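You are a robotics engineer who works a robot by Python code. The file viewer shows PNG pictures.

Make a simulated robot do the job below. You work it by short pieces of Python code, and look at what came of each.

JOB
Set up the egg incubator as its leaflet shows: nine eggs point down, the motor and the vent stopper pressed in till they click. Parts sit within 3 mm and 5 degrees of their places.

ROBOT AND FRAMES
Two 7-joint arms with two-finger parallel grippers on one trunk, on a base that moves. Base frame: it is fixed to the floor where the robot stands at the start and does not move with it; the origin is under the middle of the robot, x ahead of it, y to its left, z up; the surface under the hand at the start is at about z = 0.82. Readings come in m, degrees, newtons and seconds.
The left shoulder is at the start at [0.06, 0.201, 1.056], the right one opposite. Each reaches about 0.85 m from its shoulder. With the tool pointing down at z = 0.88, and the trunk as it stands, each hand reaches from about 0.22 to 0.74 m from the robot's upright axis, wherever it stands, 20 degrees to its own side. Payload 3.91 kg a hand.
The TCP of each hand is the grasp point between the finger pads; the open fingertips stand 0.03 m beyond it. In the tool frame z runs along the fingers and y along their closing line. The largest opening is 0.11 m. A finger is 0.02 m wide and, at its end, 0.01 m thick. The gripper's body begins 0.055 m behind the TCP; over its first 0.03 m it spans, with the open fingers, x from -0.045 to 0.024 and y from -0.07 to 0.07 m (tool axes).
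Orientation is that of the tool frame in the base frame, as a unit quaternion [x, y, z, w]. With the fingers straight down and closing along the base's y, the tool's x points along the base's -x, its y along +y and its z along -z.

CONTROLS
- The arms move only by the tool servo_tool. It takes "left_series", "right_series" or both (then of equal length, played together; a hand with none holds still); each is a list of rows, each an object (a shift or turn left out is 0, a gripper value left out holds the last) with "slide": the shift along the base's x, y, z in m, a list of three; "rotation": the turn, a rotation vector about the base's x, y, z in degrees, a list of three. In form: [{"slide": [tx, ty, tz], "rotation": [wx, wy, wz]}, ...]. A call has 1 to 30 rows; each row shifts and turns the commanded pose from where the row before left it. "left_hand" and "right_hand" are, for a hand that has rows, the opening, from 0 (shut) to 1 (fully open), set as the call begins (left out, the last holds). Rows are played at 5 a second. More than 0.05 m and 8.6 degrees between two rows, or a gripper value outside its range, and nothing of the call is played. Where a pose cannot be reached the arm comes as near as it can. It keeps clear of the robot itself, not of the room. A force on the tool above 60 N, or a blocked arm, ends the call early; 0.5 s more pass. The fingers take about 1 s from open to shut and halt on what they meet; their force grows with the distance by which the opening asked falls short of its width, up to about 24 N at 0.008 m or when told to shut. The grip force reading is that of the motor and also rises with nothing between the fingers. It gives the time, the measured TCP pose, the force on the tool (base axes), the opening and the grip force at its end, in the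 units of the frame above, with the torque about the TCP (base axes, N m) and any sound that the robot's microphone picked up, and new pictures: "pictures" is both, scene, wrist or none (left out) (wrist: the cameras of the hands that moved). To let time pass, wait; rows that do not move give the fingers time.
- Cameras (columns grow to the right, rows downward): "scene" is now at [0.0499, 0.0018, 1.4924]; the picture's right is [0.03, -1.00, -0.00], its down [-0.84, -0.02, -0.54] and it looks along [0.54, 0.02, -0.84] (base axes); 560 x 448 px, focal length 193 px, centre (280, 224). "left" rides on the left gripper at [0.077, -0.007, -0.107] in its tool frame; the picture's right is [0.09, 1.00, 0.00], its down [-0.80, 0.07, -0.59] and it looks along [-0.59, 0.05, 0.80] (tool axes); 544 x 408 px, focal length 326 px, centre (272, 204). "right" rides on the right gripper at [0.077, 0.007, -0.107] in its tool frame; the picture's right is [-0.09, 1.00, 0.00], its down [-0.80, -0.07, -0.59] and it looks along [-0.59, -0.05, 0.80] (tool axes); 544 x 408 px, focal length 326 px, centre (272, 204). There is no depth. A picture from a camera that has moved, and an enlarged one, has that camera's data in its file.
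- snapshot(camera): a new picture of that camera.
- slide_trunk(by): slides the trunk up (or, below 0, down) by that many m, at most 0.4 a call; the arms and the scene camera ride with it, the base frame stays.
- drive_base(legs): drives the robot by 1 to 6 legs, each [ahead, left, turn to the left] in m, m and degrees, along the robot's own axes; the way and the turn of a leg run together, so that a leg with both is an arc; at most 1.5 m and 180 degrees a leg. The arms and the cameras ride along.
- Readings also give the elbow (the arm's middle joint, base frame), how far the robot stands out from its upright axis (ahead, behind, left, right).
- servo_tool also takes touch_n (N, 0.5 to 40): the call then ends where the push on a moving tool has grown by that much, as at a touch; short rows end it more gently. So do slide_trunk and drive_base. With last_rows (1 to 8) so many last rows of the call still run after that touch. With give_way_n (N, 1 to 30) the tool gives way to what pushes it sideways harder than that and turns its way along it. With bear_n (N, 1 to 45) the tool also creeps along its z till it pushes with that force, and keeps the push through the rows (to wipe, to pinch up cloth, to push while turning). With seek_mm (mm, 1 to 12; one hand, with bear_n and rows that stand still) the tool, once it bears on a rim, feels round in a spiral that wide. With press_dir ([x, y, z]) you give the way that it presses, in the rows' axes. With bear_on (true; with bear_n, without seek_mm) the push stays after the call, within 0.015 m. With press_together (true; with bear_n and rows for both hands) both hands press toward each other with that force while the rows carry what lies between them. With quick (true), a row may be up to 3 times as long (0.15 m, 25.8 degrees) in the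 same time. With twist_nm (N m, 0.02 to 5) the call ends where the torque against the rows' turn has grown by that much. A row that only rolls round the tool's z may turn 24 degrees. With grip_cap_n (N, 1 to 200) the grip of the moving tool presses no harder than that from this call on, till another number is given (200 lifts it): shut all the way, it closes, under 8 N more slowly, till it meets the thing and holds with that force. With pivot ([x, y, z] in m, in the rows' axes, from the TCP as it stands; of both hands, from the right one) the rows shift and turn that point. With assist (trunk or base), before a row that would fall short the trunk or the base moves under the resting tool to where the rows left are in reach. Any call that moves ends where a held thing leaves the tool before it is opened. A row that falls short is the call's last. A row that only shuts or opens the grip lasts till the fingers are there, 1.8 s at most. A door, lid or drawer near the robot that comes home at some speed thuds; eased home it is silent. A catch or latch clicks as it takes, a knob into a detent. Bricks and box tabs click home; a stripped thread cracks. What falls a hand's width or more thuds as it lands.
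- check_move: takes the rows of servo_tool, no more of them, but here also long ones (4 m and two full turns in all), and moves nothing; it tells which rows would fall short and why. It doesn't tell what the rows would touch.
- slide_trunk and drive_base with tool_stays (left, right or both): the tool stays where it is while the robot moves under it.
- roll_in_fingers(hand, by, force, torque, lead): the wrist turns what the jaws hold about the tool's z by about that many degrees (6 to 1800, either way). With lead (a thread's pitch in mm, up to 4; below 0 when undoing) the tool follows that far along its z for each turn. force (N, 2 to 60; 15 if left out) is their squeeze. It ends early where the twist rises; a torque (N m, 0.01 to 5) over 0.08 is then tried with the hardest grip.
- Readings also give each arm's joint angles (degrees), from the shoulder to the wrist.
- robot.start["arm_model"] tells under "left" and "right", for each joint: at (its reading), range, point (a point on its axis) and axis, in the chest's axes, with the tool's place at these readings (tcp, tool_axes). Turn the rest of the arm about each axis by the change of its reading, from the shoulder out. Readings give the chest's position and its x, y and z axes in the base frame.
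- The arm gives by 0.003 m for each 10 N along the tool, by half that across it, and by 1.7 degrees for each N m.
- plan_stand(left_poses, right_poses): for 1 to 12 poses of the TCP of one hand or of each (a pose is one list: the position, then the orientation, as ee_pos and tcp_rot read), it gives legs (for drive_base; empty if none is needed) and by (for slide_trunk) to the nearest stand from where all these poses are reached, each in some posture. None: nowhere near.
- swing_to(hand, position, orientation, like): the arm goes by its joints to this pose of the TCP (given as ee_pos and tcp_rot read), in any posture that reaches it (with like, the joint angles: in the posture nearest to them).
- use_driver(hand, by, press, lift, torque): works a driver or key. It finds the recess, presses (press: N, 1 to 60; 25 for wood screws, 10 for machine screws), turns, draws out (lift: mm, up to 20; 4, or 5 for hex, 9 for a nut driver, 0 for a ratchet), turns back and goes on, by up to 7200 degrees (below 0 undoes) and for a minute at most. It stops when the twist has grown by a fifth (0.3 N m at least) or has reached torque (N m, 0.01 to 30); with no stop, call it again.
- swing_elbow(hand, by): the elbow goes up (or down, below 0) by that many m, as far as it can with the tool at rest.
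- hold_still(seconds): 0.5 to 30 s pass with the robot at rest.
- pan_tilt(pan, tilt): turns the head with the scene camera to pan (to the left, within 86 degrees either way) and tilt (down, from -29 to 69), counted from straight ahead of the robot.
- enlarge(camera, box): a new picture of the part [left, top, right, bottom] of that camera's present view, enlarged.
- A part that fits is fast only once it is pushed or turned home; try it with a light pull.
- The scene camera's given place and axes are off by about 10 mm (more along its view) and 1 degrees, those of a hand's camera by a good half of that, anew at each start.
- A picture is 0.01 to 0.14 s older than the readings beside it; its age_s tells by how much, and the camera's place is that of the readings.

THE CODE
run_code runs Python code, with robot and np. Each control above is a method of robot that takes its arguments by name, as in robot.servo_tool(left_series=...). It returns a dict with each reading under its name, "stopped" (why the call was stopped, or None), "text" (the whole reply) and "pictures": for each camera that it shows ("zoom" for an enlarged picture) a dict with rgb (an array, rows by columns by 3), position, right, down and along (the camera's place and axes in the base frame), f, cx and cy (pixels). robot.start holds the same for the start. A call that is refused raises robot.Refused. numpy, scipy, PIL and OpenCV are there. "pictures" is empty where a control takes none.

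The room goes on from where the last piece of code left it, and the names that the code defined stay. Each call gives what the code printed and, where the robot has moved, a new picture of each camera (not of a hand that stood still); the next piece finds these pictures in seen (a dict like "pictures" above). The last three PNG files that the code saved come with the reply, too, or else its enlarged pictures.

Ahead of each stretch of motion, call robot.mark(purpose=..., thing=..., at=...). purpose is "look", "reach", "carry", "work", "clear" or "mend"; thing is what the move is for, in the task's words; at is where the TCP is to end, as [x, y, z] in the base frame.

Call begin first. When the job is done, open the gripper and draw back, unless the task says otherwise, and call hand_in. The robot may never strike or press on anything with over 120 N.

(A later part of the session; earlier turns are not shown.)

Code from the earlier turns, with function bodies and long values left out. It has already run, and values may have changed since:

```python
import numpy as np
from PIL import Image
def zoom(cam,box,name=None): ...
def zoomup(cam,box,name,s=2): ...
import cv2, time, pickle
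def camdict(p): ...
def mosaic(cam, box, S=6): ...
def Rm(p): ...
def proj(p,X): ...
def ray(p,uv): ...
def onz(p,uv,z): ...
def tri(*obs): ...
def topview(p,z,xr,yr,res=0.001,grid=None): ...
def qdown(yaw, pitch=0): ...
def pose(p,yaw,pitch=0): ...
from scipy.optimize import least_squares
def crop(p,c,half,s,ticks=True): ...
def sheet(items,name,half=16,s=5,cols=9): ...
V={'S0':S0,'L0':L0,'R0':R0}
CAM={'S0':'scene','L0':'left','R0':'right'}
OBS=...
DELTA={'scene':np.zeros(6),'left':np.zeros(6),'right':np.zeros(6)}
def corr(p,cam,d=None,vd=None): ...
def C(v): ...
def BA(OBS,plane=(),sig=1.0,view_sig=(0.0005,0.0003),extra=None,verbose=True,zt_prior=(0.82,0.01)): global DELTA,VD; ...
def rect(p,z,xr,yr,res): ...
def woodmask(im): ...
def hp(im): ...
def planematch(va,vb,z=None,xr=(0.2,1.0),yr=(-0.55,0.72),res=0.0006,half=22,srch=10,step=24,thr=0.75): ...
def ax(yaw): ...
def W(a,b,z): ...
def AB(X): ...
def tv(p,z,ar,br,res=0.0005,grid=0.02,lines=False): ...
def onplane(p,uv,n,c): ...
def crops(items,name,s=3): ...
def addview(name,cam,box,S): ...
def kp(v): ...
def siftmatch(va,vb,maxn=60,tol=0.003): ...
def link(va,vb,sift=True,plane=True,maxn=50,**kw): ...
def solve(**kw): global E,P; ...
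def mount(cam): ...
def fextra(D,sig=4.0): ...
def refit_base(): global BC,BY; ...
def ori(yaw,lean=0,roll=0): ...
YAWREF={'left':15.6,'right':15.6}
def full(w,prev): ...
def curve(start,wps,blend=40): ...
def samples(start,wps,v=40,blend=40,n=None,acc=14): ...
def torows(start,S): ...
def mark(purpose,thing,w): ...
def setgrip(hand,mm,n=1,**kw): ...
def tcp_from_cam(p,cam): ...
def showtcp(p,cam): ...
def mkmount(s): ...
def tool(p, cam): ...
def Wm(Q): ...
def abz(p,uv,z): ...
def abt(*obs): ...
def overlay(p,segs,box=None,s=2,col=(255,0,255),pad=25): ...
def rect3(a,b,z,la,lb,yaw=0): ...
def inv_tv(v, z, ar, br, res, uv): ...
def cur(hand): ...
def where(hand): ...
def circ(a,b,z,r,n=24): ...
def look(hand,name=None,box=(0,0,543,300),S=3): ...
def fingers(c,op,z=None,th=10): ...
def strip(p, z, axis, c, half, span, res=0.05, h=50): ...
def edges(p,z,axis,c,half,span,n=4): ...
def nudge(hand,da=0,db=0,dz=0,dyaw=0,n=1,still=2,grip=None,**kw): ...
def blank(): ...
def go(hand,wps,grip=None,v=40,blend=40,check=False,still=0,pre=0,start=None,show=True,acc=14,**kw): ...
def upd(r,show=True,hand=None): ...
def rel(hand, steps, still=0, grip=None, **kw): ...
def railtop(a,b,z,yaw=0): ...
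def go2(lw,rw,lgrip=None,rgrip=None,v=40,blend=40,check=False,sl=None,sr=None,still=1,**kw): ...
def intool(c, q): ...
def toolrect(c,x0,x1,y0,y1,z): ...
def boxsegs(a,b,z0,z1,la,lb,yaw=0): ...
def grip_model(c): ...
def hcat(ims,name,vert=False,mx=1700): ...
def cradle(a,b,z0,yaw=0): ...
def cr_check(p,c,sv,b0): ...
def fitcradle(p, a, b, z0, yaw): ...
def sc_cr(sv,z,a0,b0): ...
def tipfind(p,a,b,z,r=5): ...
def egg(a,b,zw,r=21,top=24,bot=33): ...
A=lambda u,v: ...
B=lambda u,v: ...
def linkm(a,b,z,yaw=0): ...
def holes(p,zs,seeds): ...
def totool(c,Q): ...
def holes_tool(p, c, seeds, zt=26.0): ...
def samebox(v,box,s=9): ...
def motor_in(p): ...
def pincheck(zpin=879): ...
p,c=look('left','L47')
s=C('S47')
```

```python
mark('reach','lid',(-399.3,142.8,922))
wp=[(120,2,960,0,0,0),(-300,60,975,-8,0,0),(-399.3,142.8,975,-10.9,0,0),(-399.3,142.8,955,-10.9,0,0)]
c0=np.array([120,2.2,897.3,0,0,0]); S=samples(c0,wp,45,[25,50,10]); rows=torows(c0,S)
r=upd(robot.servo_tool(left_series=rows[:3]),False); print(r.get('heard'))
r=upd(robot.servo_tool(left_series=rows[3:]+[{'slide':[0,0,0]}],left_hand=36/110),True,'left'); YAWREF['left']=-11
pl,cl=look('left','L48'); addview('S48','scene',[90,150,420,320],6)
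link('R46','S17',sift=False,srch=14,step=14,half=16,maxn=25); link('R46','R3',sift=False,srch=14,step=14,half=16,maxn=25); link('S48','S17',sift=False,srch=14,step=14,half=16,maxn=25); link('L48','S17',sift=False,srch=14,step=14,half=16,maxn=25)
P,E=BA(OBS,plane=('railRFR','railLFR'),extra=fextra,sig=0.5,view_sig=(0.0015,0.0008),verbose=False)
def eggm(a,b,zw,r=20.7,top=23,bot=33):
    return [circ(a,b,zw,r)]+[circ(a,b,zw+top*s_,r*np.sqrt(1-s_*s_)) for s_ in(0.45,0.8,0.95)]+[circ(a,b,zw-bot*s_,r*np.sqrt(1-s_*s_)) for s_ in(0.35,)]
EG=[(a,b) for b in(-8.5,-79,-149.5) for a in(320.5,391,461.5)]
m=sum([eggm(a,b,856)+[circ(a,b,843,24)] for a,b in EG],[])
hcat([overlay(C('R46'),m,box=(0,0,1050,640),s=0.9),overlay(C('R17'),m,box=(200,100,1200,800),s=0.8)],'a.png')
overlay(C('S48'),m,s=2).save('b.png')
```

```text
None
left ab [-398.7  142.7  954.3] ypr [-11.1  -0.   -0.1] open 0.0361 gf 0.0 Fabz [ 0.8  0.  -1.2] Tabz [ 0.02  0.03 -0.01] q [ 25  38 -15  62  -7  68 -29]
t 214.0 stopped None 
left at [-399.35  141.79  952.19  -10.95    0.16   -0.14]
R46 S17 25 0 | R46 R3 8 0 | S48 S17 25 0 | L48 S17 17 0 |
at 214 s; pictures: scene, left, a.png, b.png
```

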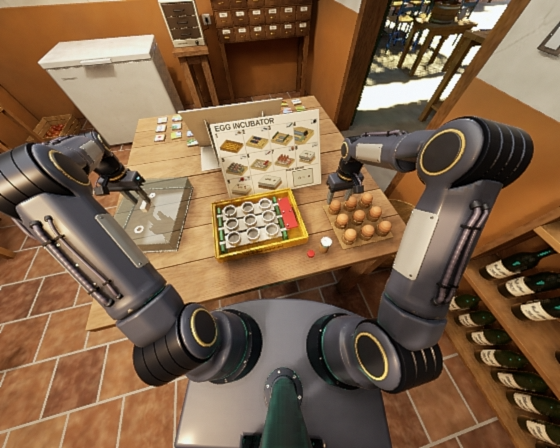

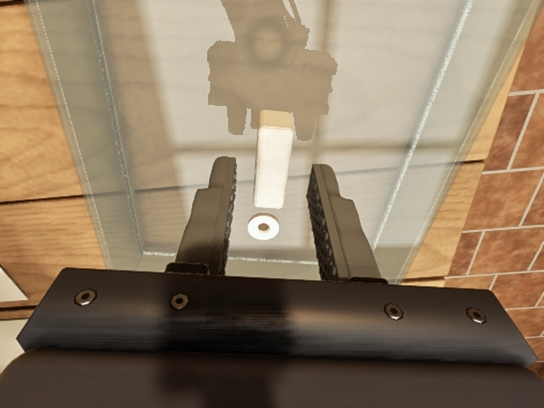

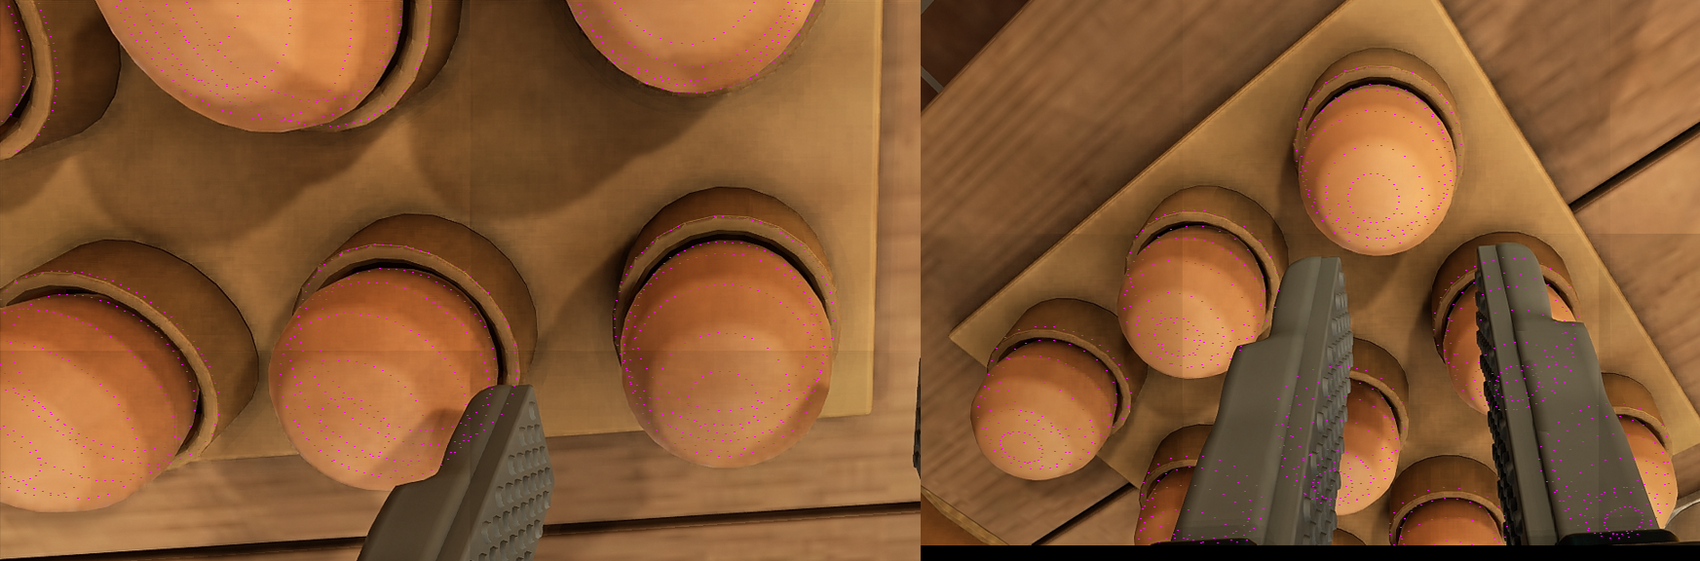

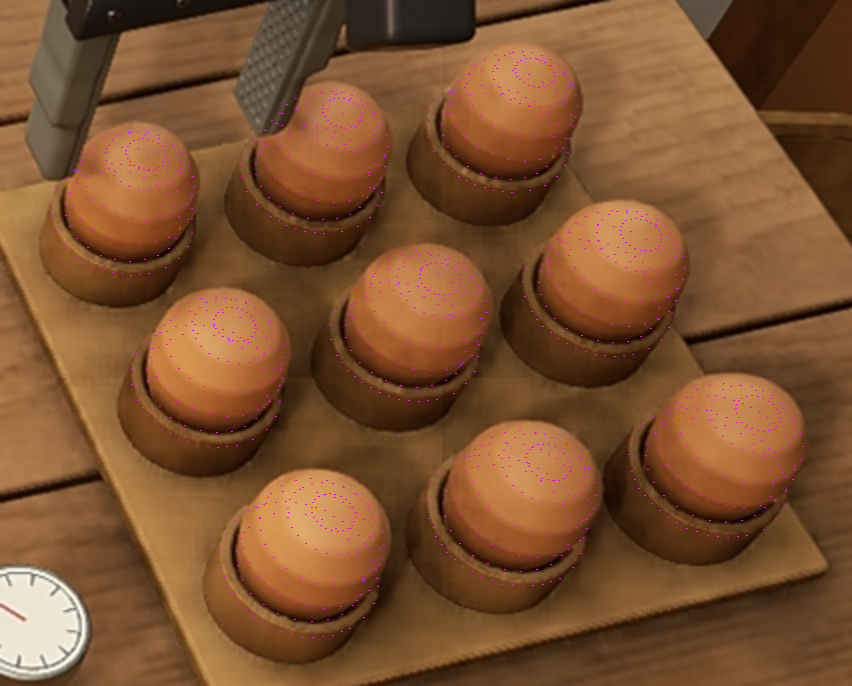

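```python
def eggsurf(q):
    a,b,zw,r,top,bot=q; th=np.linspace(0,2*np.pi,48,endpoint=False); ph=np.linspace(-1.1,np.pi/2,30)
    return np.array([[a+r*np.cos(f)*np.cos(t),b+r*np.cos(f)*np.sin(t),zw+(top if f>0 else bot)*np.sin(f)] for f in ph for t in th])
DIRS=np.stack([np.cos(np.linspace(0,2*np.pi,48,endpoint=False)),np.sin(np.linspace(0,2*np.pi,48,endpoint=False))],1)
RED={}
def redmap(v):
    if v not in RED:
        im=V[v]['rgb'].astype(np.float32)+8; RED[v]=cv2.GaussianBlur((im[...,0]-im[...,1]),(0,0),1.0)
    return RED[v]
def fitegg(q0,views,free=(0,1,2,3,4),it=3):
    q=np.array(q0,float); Cs={v:C(v) for v in views}
    for k in range(it):
        obs=[]
        for v in views:
            p=Cs[v]; Sx=eggsurf(q); uv=proj(p,Wm(Sx)); pxmm=p['f']/np.linalg.norm(Wm(q[:3])[0]-p['position'])/1e3
            H,Wd=V[v]['rgb'].shape[:2]; keep=[];val=[]
            for j,d in enumerate(DIRS):
                i=np.argmax(uv@d); t=np.arange(-2.5,2.51,0.1)*pxmm; pts=(uv[i]+t[:,None]*d).astype(np.float32)-0.5
                if pts.min()<2 or pts[:,0].max()>Wd-8 or pts[:,1].max()>H-2 or Sx[i,2]<844: continue
                g=cv2.remap(redmap(v),pts[None,:,0],pts[None,:,1],cv2.INTER_LINEAR)[0]; dg=-np.gradient(g); m=dg.argmax()
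                if g[:8].mean()>55 and g[:8].mean()-g[-8:].mean()>12 and 2<m<48: keep.append(j); val.append(uv[i]@d+t[m])
            if keep: obs.append((p,DIRS[keep],np.array(val),pxmm))
        def res(x):
            qq=q.copy(); qq[list(free)]=x; Sx=Wm(eggsurf(qq))
            return np.concatenate([((proj(p,Sx)@D.T).max(0)-val)/s for p,D,val,s in obs])
        o=least_squares(res,q[list(free)],loss='soft_l1',f_scale=0.25,diff_step=1e-5); q[list(free)]=o.x
    return q,np.median(np.abs(o.fun)),len(o.fun)
EQ=[]
for a,b in EG:
    q,e,n=fitegg((a,b,856,20.7,23,33),['S48','S1','S0','R0','R1','R17','R46','R3']); EQ.append(q); print(q.round(1),round(e,2),n)
q,e,n=fitegg((391,-79,848,21,31,24),['S48','S1','S0','R0','R1','R17','R46','R3'],free=(0,1,3,4)); print('point-up model',q.round(1),round(e,2),n)
s=C('S48')
def fitcircle(p,a,b,z,r,w=2.5):
    th=np.linspace(0,2*np.pi,60,endpoint=False); t=np.arange(r-w,r+w,0.05); g=cv2.GaussianBlur(p['rgb'].astype(np.float32).mean(2),(0,0),0.7); pts=[]
    for x in th:
        uv=proj(p,Wm(np.c_[a+t*np.cos(x),b+t*np.sin(x),np.full(len(t),z)])).astype(np.float32)-0.5
        y=cv2.remap(g,uv[None,:,0],uv[None,:,1],cv2.INTER_CUBIC)[0]; y=cv2.GaussianBlur(y[None],(0,0),4)[0]; pts.append((a+t[y.argmax()]*np.cos(x),b+t[y.argmax()]*np.sin(x)))
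    pts=np.array(pts); o=least_squares(lambda q:np.hypot(*(pts-q[:2]).T)-q[2],[a,b,r],loss='soft_l1',f_scale=0.3); return o.x
CUPS=np.array([fitcircle(s,a,b,872.5,22.7) for b in(62.6,0.6,-61.4) for a in(-95.8,-25.8,44.2)]); print(CUPS.round(1))
overlay(s,[circ(a,b,872.5,24.5) for a,b,_ in CUPS]+linkm(119.6,0.3,868),s=2).save('a.png')
```

```text
[319.8  -9.5 861.1  21.3  22.9  33. ] 0.19 187
[389.7  -9.4 860.7  21.2  23.9  33. ] 0.19 147
[459.5  -9.  860.5  20.8  24.2  33. ] 0.22 112
[319.8 -79.4 861.6  21.3  22.2  33. ] 0.16 166
[389.8 -79.2 861.3  21.3  22.6  33. ] 0.18 153
[459.4 -79.  861.7  20.8  23.2  33. ] 0.19 106
[ 319.8 -149.4  860.9   21.2   23.9   33. ] 0.17 145
[ 389.9 -149.3  860.9   21.1   23.5   33. ] 0.17 124
[ 459.8 -149.3  861.1   21.1   23.4   33. ] 0.2 111
point-up model [391.8 -78.4 848.   22.   36.6  24. ] 0.52 93
[[-96.   62.9  23. ]
 [-25.9  63.2  23. ]
 [ 44.2  63.4  22.9]
 [-95.6   1.8  22.9]
 [-25.5   1.7  23. ]
 [ 44.5   1.7  23. ]
 [-95.8 -60.5  23. ]
 [-25.7 -60.3  23.1]
 [ 44.4 -60.2  23. ]]
at 214 s; pictures: a.png
```

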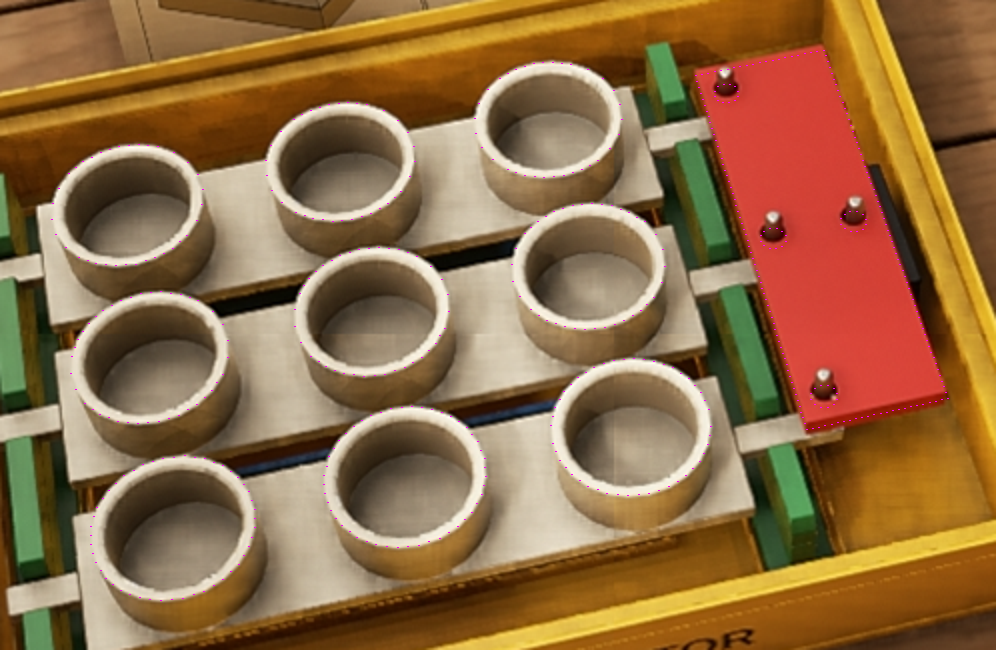

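```python
EQ=np.array(EQ); CUPXY=[(a,b) for a in(-95.8,-25.7,44.4) for b in(62.5,0.9,-61.1)]; EGXY=[(a,b) for a in(319.8,389.8,459.7) for b in(-9.4,-79.3,-149.3)]
def egg_in(p,a,b,zw=861,free=(0,1)):
    V['tmp']=dict(p); CAM['tmp']='id'; DELTA['id']=np.zeros(6); RED.pop('tmp',None)
    q,e,n=fitegg((a,b,zw,21.2,23.3,33),['tmp'],free=free,it=4); return q,e,n
def quick(hand,box=(150,20,400,260),S=3):
    return look(hand,box=box,S=S)
p=corr(V['R46'],'right'); c=tool(p,'right'); q,e,n=egg_in(p,*EGXY[0]); print(c.round(1),q.round(1),e,n)
mark('reach','egg',(q[0],q[1],882))
r=go('right',[(q[0],q[1],905,0,0,0),(q[0],q[1],882,0,0,0)],start=c,v=18,blend=8,grip=56,still=1)
p,c=quick('right'); q,e,n=egg_in(p,*EGXY[0]); print('egg',q.round(1),round(e,2),n,'offset',(q[:2]-c[:2]).round(1))
im1=overlay(p,eggm(q[0],q[1],q[2],21.2,23.3)+[circ(q[0],q[1],843,24)],s=1,pad=90)
im1.save('a.png')
```

```text
[318.4 -11.8 924.9  -0.1  -0.1  -0.2] [318.9  -8.4 861.   21.2  23.3  33. ] 0.1991028895596298 38
right ab [320.3  -7.6 880.7] ypr [ 0.1  0.2 -0.3] open 0.0559 gf 0.1 Fabz [ 0.1 -0.2 -0.2] Tabz [ 0.02  0.01 -0.01] q [ -8  48 -10  83 -16  51  -4]
t 215.2 stopped None 
right at [319.67  -8.59 880.96   0.16  -0.05  -0.22]
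egg [320.4 -10.3 861.   21.2  23.3  33. ] 0.49 22 offset [ 0.7 -1.8]
at 215 s; pictures: scene, right, a.png
```

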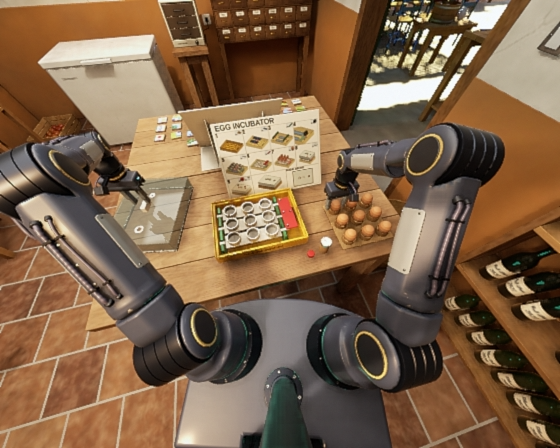

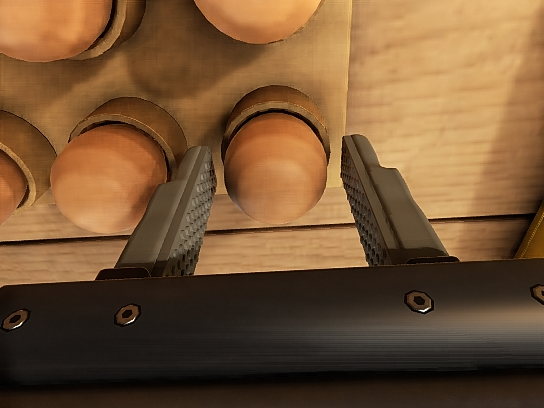

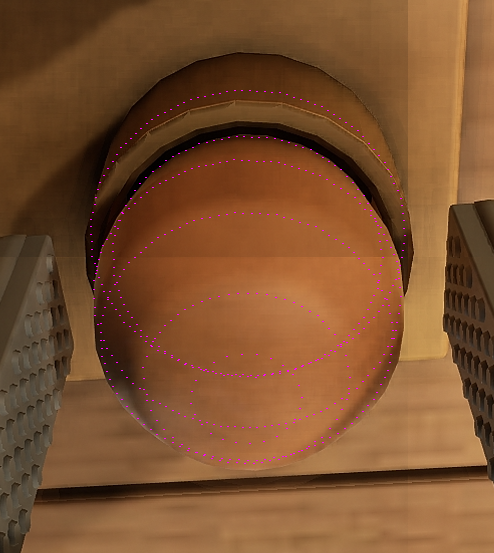

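```python
print(EGXY,CUPXY)
where('right'); where('left')
s=robot.snapshot(camera='scene')['pictures']['scene']; r_=robot.snapshot(camera='right')['pictures']['right']
hcat([Image.fromarray(s['rgb']),Image.fromarray(r_['rgb'])],'a.png')
```

```text
[(319.8, -9.4), (319.8, -79.3), (319.8, -149.3), (389.8, -9.4), (389.8, -79.3), (389.8, -149.3), (459.7, -9.4), (459.7, -79.3), (459.7, -149.3)] [(-95.8, 62.5), (-95.8, 0.9), (-95.8, -61.1), (-25.7, 62.5), (-25.7, 0.9), (-25.7, -61.1), (44.4, 62.5), (44.4, 0.9), (44.4, -61.1)]
right at [319.67  -8.59 880.96   0.16  -0.05  -0.22]
left at [-399.45  141.79  952.31  -10.96    0.17   -0.13]
at 215 s; pictures: a.png
```

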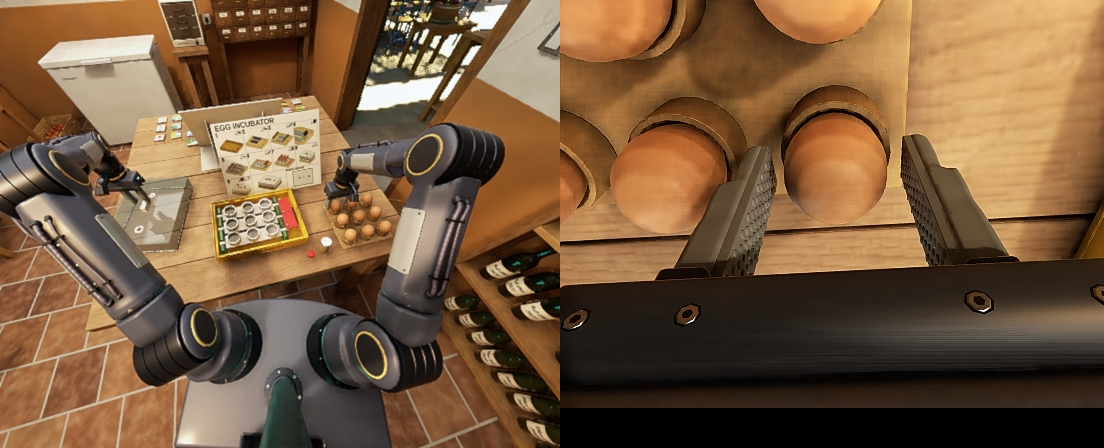

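```python
r=setgrip('right',0,1,grip_cap_n=10)
print(r['text'][:900])
p,c=look('right','E1g',box=(130,60,420,300),S=3)
print(egg_in(p,c[0],c[1],861))
hcat([overlay(p,eggm(c[0],c[1],861,21.2),box=(0,0,p['rgb'].shape[1],p['rgb'].shape[0]),s=1)],'a.png')
```

```text
right ab [320.3  -7.9 881.3] ypr [ 0.2 -0.  -0.2] open 0.0424 gf 9.4 Fabz [-0.1 -0.   0.2] Tabz [0.04 0.02 0.  ] q [ -8  48 -10  83 -16  51  -5]
t 217.3 stopped None 
time_s: 217.3
left_ee_pos: [0.8301, 0.4453, 0.9544]
left_tcp_rot: [0.23, 0.973, -0.002, 0.001]
left_wrist_force: [-0.3, 0.5, 0.4]
left_mean force: [0.17, -0.06, -0.06]
left_ft_torque: [-0.02, 0.02, 0.01]
left_opening: 0.0361
left_grip_force: 0.0
left_joint angles: [24.7, 38.5, -15.3, 62.2, -6.9, 68.3, -28.9]
left_elbow: [0.5389, 0.4352, 1.2714]
right_ee_pos: [0.4926, -0.2073, 0.8813]
right_tcp_rot: [0.133, 0.991, -0.002, 0.0]
right_wrist_force: [-0.3, 0.6, 0.3]
right_mean force: [0.02, 0.1, 0.19]
right_ft_torque: [0.01, -0.04, 0.0]
right_opening: 0.0424
right_grip_force: 9.4
right_joint angles: [-8.3, 47.7, -10.3, 82.9, -16.2, 51.1, -4.6]
right_elbow: [0.2623, -0.1213, 1.2844]
right joints allow a turn about the tool's z of: [220.0, -190.0]
trunk travel left (down, up): [-0.5, 0.09]
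robot x, y, heading: [0.1278, 0.2478, -31.4]
stands out: [0.599, 0.287, 0.595, 0.303]
chest position: [0.1
right at [320.1   -7.49 881.67   0.16   0.18  -0.16]
(array([320.0883,  -8.3847, 861.    ,  21.2   ,  23.3   ,  33.    ]), np.float64(0.20398774114703536), 19)
at 217 s; pictures: scene, right, a.png
```

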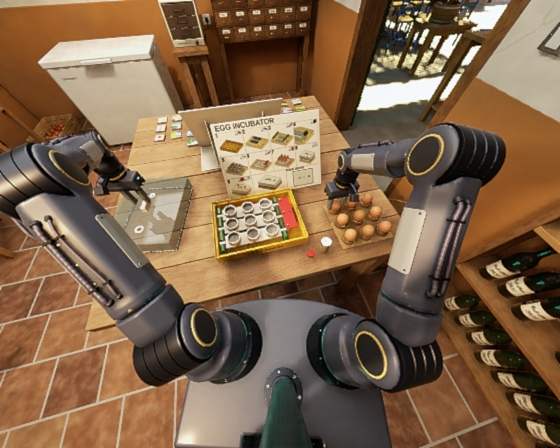

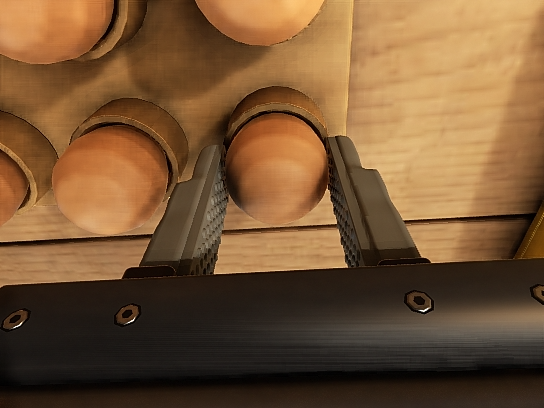

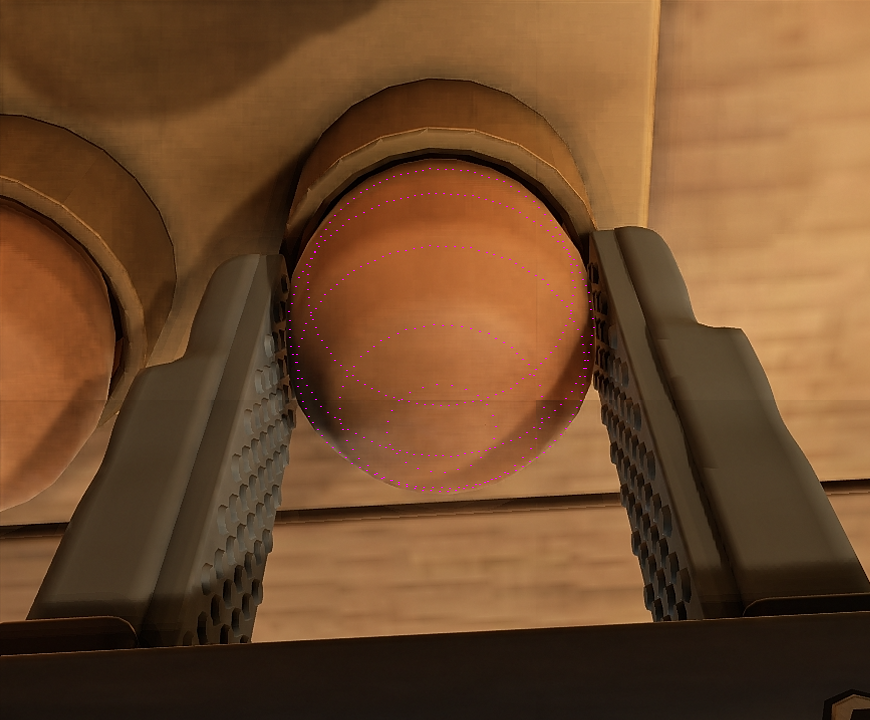

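```python
PICK={0:c.copy()}
ca,cb=CUPXY[0]
mark('carry','egg',(ca,cb,908))
wps=[(c[0],c[1],956,0,0,0),(ca,cb,956,0,0,0),(ca,cb,936,0,0,0)]
go('right',wps,v=36,blend=30,acc=8,check=True,start=c)
r=go('right',wps,v=36,blend=30,acc=8,start=c,still=1)
p,c=look('right','E1o',box=(60,0,480,300),S=3)
print(egg_in(p,c[0],c[1],c[2]-20.7))
for k in (0,1,3,4): print(k,CUPXY[k],fitcircle(p,*CUPXY[k],873.5,23).round(1))
segs=eggm(c[0],c[1],c[2]-20.7,21.2)+[circ(*q,873.5,rr) for q in CUPXY for rr in (21.3,24.5)]
hcat([overlay(p,segs,box=(0,0,p['rgb'].shape[1],p['rgb'].shape[0]),s=1)],'a.png')
```

```text
19 rows: every row is in reach
right ab [-96.2  61.8 935.9] ypr [ 0.  -0.1  0.2] open 0.0424 gf 9.5 Fabz [-0.7  0.   0.3] Tabz [0.01 0.01 0.  ] q [-45  78  -4  37 -10  79  31]
t 221.5 stopped None 
right at [-95.84  61.67 935.36   0.08   0.12   0.08]
(array([-95.8352,  60.6882, 914.6573,  21.2   ,  23.3   ,  33.    ]), np.float64(0.10708589349745955), 23)
0 (-95.8, 62.5) [-96.4  61.8  23.6]
1 (-95.8, 0.9) [-95.6   2.1  21.5]
3 (-25.7, 62.5) [-25.6  62.6  22.8]
4 (-25.7, 0.9) [-25.7   2.4  21.6]
at 222 s; pictures: scene, right, a.png
```

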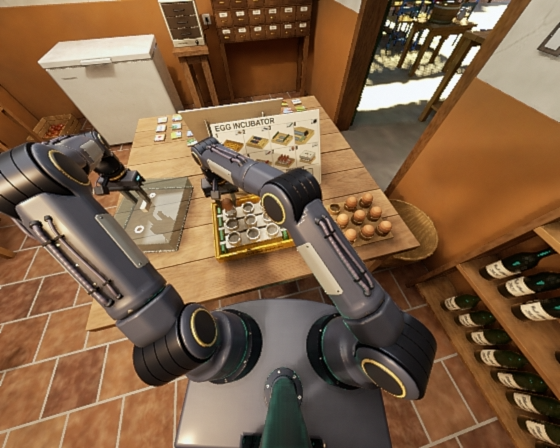

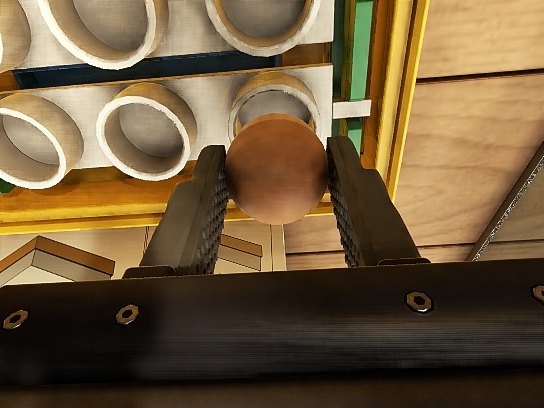

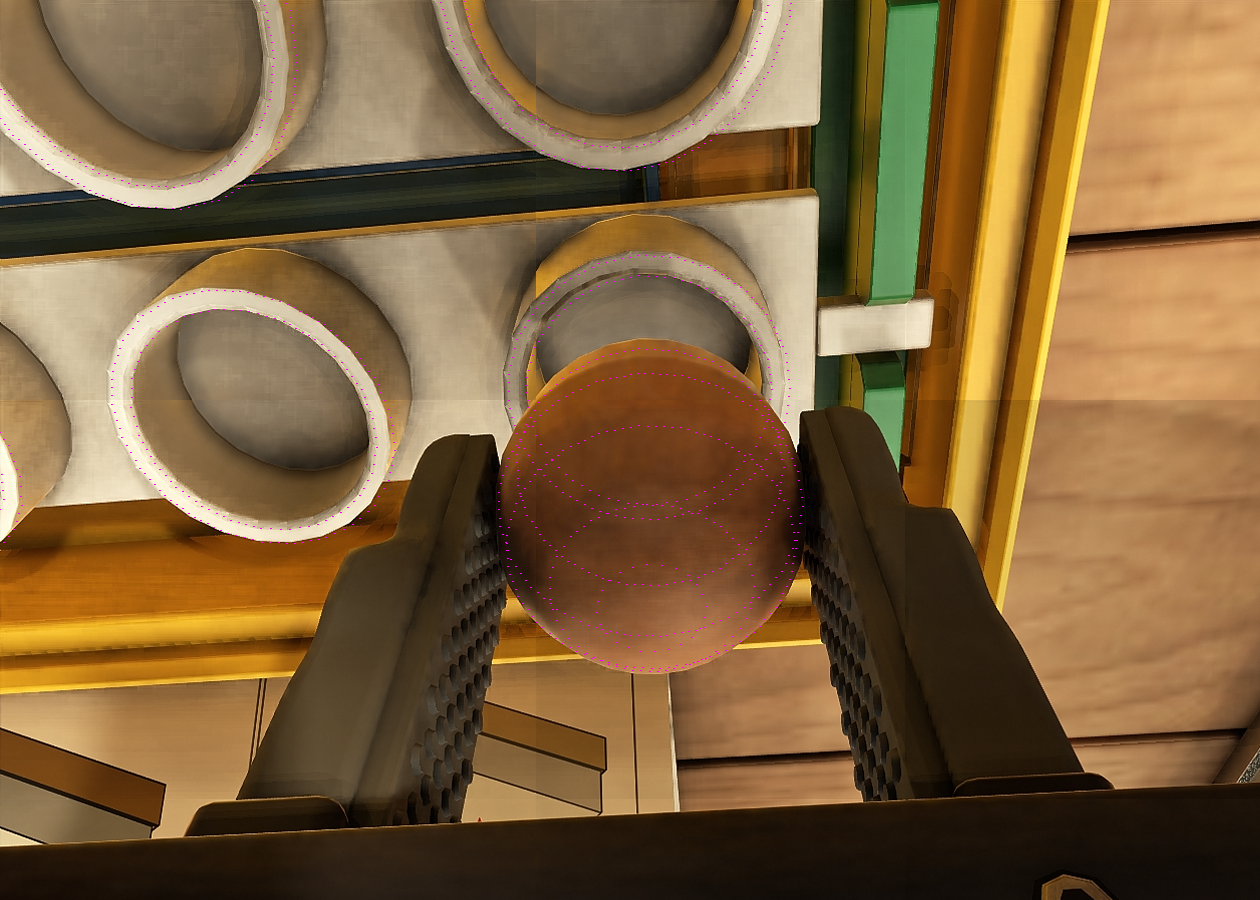

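```python
r=rel('right',[(0,1.3,-5),(0,0,-5),(0,0,-5),(0,0,-4),(0,0,-3),(0,0,-2),(0,0,-1.5),(0,0,-1.5),(0,0,-1.5),(0,0,-1.0),(0,0,-1.0)],touch_n=1.5)
print(r.get('heard'))
p,c=look('right','E1d',box=(60,0,480,300),S=3)
print(egg_in(p,c[0],c[1],c[2]-20.7))
segs=eggm(c[0],c[1],c[2]-20.7,21.2)+[circ(*q,873.5,rr) for q in CUPXY for rr in (21.3,24.5)]
hcat([overlay(p,segs,box=(0,0,p['rgb'].shape[1],p['rgb'].shape[0]),s=1)],'a.png')
```

```text
right ab [-96.3  64.4 907.3] ypr [0.  0.1 0.1] open 0.0424 gf 9.3 Fabz [-0.2  0.1 -0.8] Tabz [-0.01 -0.01 -0.02] q [-45  80  -4  38 -10  76  31]
t 224.2 stopped stopped in row 11 (right hand): the force on the tool changed by as much as was asked; the commanded pose now lies on the row's line, as far along as the tool got 
None
right at [-94.72  64.12 906.91   0.    -0.05   0.12]
(array([-94.8033,  62.8876, 886.2135,  21.2   ,  23.3   ,  33.    ]), np.float64(0.11473521001251676), 6)
at 224 s; pictures: scene, right, a.png
```

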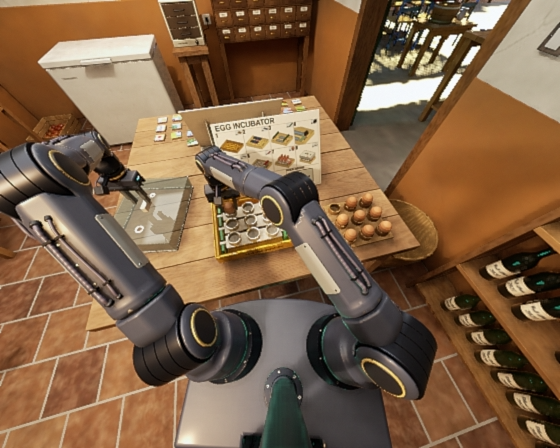

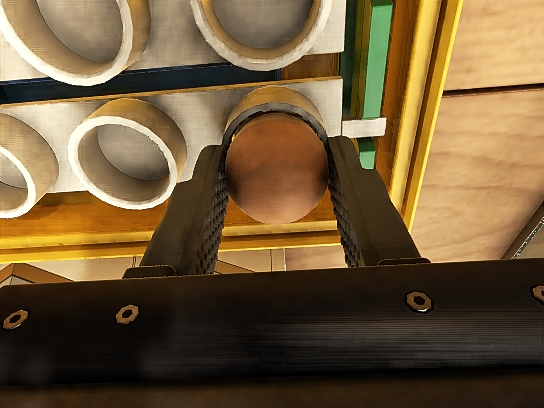

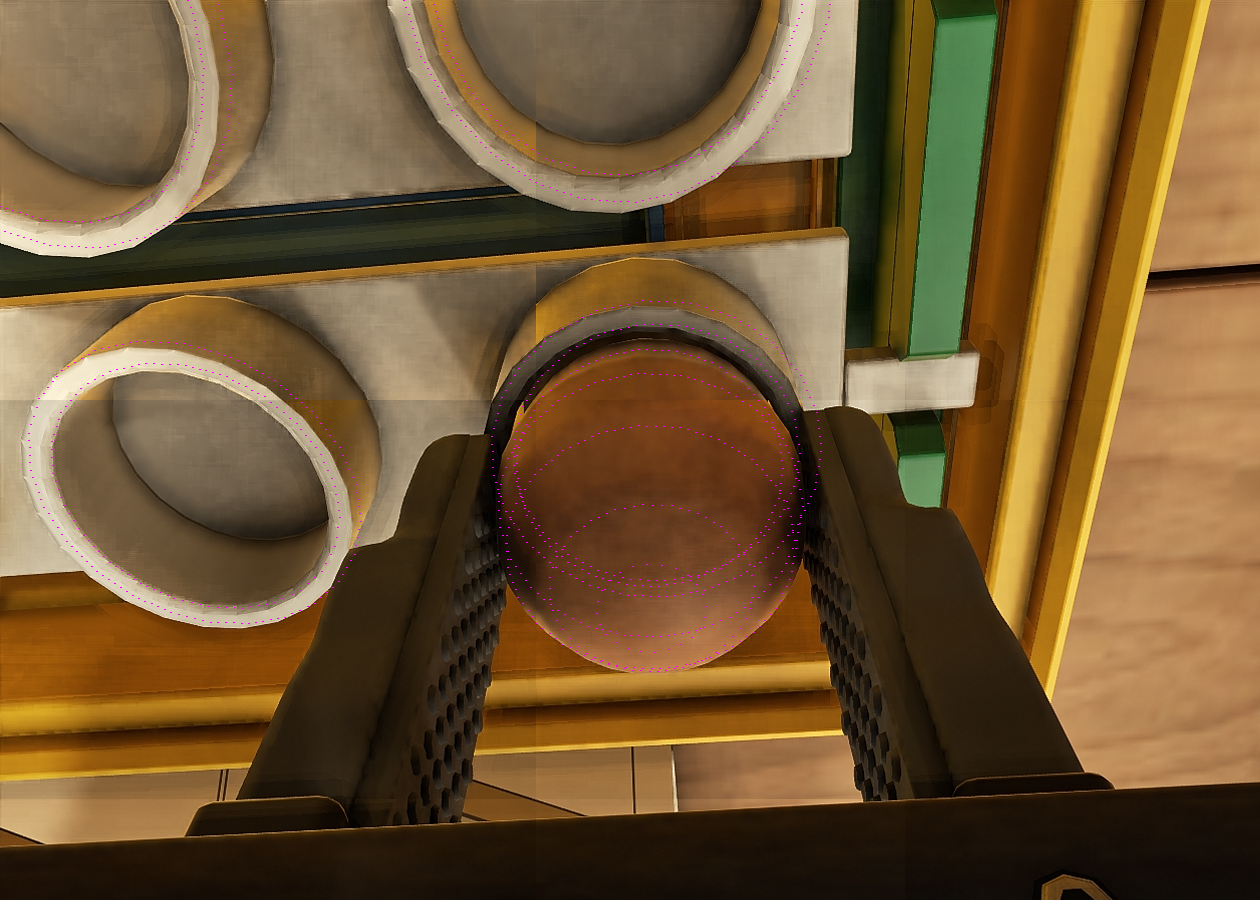

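```python
mark('clear','egg',(c[0],c[1],956))
r=setgrip('right',56,1)
print(r.get('heard'))
p,c=look('right','E1r',box=(60,0,480,300),S=3)
print(egg_in(p,c[0],c[1],c[2]-20.7), egg_in(p,c[0],c[1],c[2]-20.7,free=(0,1,2)))
segs=eggm(c[0],c[1],c[2]-20.7,21.2)+[circ(*q,873.5,rr) for q in CUPXY for rr in (21.3,24.5)]
hcat([overlay(p,segs,box=(0,0,p['rgb'].shape[1],p['rgb'].shape[0]),s=1)],'a.png')
```

```text
right ab [-96.4  64.6 907.4] ypr [0.  0.2 0.1] open 0.0564 gf 0.0 Fabz [ 0.1 -0.4 -0.3] Tabz [-0.02  0.01 -0.01] q [-45  80  -4  38 -10  76  31]
t 225.0 stopped None 
None
right at [-94.75  64.36 907.02   0.    -0.13   0.08]
(array([-94.6676,  62.9568, 886.3172,  21.2   ,  23.3   ,  33.    ]), np.float64(0.05583398829536732), 5) (array([-94.6251,  62.9959, 886.812 ,  21.2   ,  23.3   ,  33.    ]), np.float64(0.06188739223092655), 5)
at 225 s; pictures: scene, right, a.png
```

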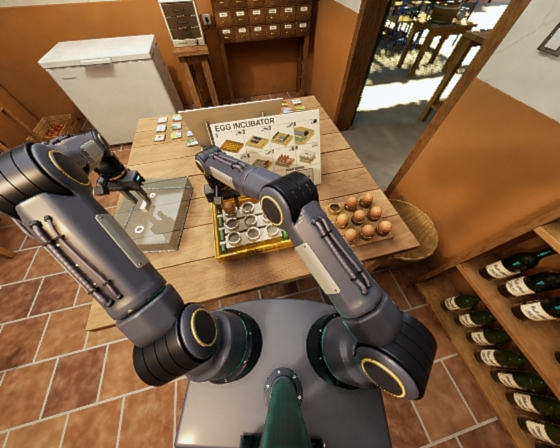

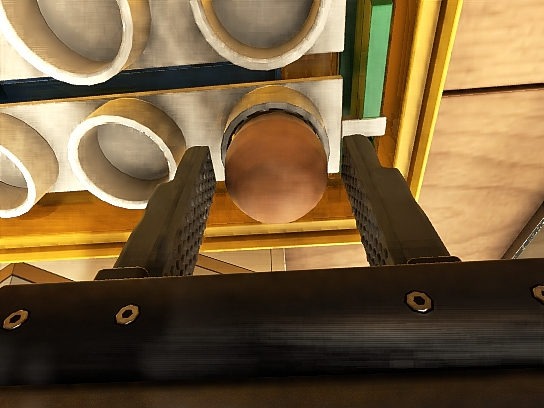

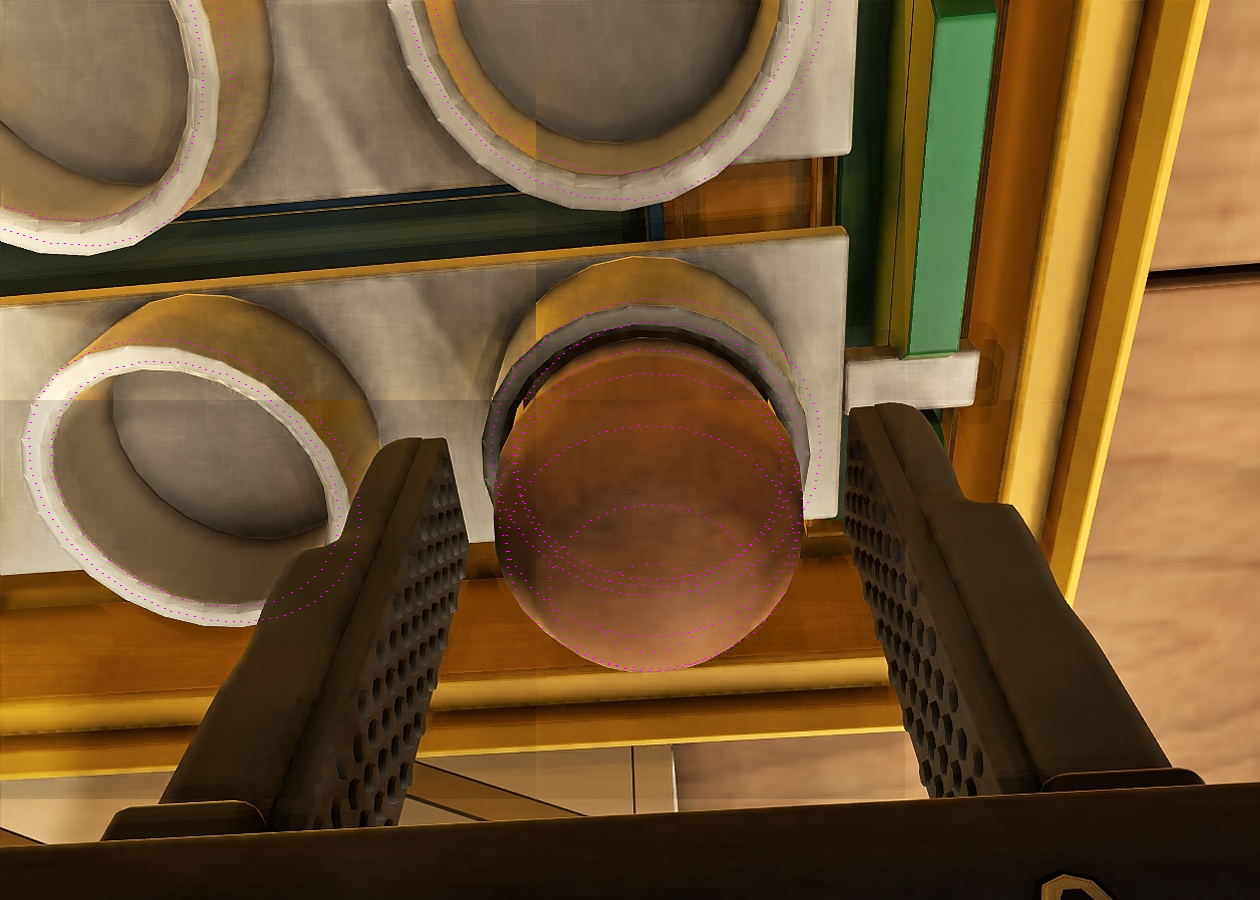

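```python
def show_egg(p,c,cups=True,name='a.png',s=0.7):
    segs=eggm(c[0],c[1],c[2]-20.7,21.2)+([circ(*q,873.5,rr) for q in CUPXY for rr in (21.3,24.5)] if cups else [])
    hcat([overlay(p,segs,box=(0,0,p['rgb'].shape[1],p['rgb'].shape[0]),s=s)],name)
def to_egg(k,c,pre=0,grip=None):
    ea_,eb_=EGXY[k]; eb_+=0.5
    mark('reach','egg',(ea_,eb_,881.5))
    wps=[(c[0],c[1],960,0,0,0),(ea_,eb_,955,0,0,0),(ea_,eb_,881.5,0,0,0)]
    r=go('right',wps,v=42,blend=24,acc=9,start=c,still=1,pre=pre,grip=grip)
    print('heard',r.get('heard'))
    p,c=look('right',box=(60,0,480,300),S=3)
    q=egg_in(p,ea_,eb_,861); print('egg',q,'off',(q[0][:2]-c[:2]).round(1))
    show_egg(p,c,False); return p,c
ea_,eb_=EGXY[1]
S_=samples(c,[(c[0],c[1],960,0,0,0),(ea_,eb_,955,0,0,0),(ea_,eb_,881.5,0,0,0)],42,24,acc=9); print(S_[:,:3].round(0))
```

```text
[[-95.  64. 913.]
 [-95.  64. 928.]
 [-92.  63. 950.]
 [-65.  54. 960.]
 [-27.  41. 959.]
 [ 11.  28. 959.]
 [ 49.  15. 958.]
 [ 86.   2. 958.]
 [124. -12. 957.]
 [162. -25. 957.]
 [200. -38. 956.]
 [238. -51. 956.]
 [275. -64. 956.]
 [312. -77. 951.]
 [320. -79. 923.]
 [320. -79. 900.]
 [320. -79. 887.]
 [320. -79. 882.]]
at 225 s; pictures: none, as the robot has not moved
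```

```python
p,c=to_egg(1,c)
addview('Sa','scene',[200,170,320,280],6); ps=C('Sa')
print('motor pin',tipfind(ps,132.3,0.2,879,3))
hcat([Image.open('a.png'),Image.fromarray(ps['rgb'])],'a.png')
```

```text
right ab [318.1 -78.1 881.8] ypr [0.  0.2 0.1] open 0.0564 gf 0.1 Fabz [-0.  -0.2  0.3] Tabz [ 0.01 -0.02 -0.03] q [ -9  39 -12  99 -18  44  -4]
t 228.9 stopped None 
heard None
right at [319.22 -79.09 881.49   0.05  -0.15   0.06]
egg (array([320.8312, -79.1454, 861.    ,  21.2   ,  23.3   ,  33.    ]), np.float64(0.20338374135977288), 24) off [ 1.6 -0.1]
motor pin [132.2  -0.  879. ]
at 229 s; pictures: scene, right, a.png
```

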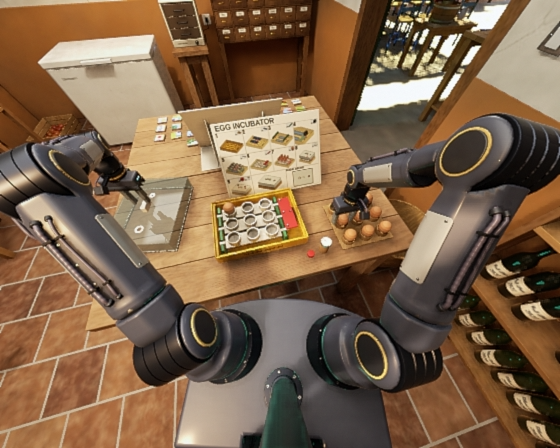

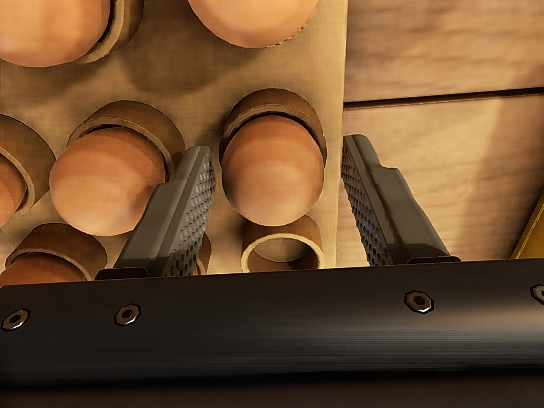

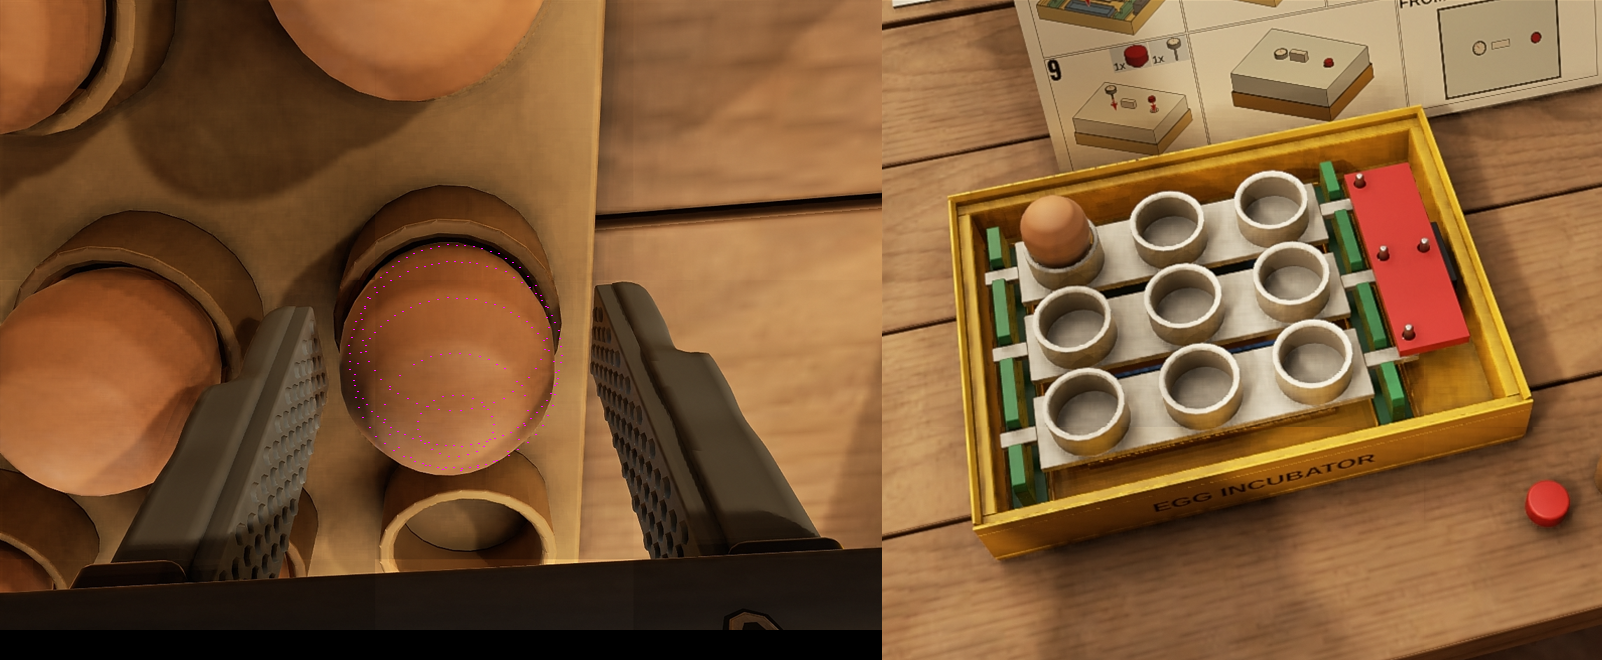

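```python
def grip_egg(k,p,c):
    q=egg_in(p,EGXY[k][0],EGXY[k][1],861)[0]; off=q[:2]-c[:2]+np.array([0,0.9]); print('off',off.round(1))
    assert np.abs(off).max()<4
    if np.abs(off).max()>1.3:
        r=rel('right',[(off[0]*0.7,off[1]*0.7,0)],still=6,grip=0,grip_cap_n=10)
    else: r=setgrip('right',0,1,grip_cap_n=10)
    assert 0.039<r['right_opening']<0.046 and r['right_grip_force']>7, 'grip?'
    p,c=look('right',box=(130,60,420,300),S=3); print('in hand',(egg_in(p,c[0],c[1],c[2]-20.7)[0][:2]-c[:2]).round(1)); PICK[k]=c.copy(); return p,c
def to_cup(k,c):
    ca,cb=CUPXY[k]; cb+=0.5
    mark('carry','egg',(ca,cb,907))
    wps=[(c[0],c[1],958,0,0,0),(ca,cb,958,0,0,0),(ca,cb,932,0,0,0)]
    r=go('right',wps,v=36,blend=30,acc=8,start=c,still=1); print('heard',r.get('heard'))
    p,c=look('right',box=(60,0,480,300),S=3)
    q=egg_in(p,c[0],c[1],c[2]-20.7); print('egg',q[0][:2].round(1),q[1:],'cup',CUPXY[k],fitcircle(p,*CUPXY[k],873.5,23).round(1))
    show_egg(p,c); return p,c
p,c=grip_egg(1,p,c)
p,c=to_cup(1,c)
```

```text
off [1.6 0.8]
right ab [320.5 -78.2 881.7] ypr [ 0.   0.1 -0. ] open 0.0424 gf 9.0 Fabz [-0.  -0.1  0.3] Tabz [-0.   -0.03  0.02] q [ -9  39 -12 100 -18  43  -4]
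t 230.4 stopped None 
right at [319.72 -78.53 881.64   0.1    0.01  -0.17]
in hand [-0.1  0.2]
right ab [-96.    0.3 930.4] ypr [0.  0.  0.2] open 0.0424 gf 8.9 Fabz [ 0.1  0.2 -1.4] Tabz [-0.03  0.01  0.01] q [-49  68  -3  60 -11  67  37]
t 234.6 stopped None 
heard None
right at [-96.11  -0.07 931.6   -0.03  -0.06   0.2 ]
egg [-96.2  -0.2] (np.float64(0.11298714098776201), 21) cup (-95.8, 0.9) [-95.1   0.6  23. ]
at 235 s; pictures: scene, right, a.png
```

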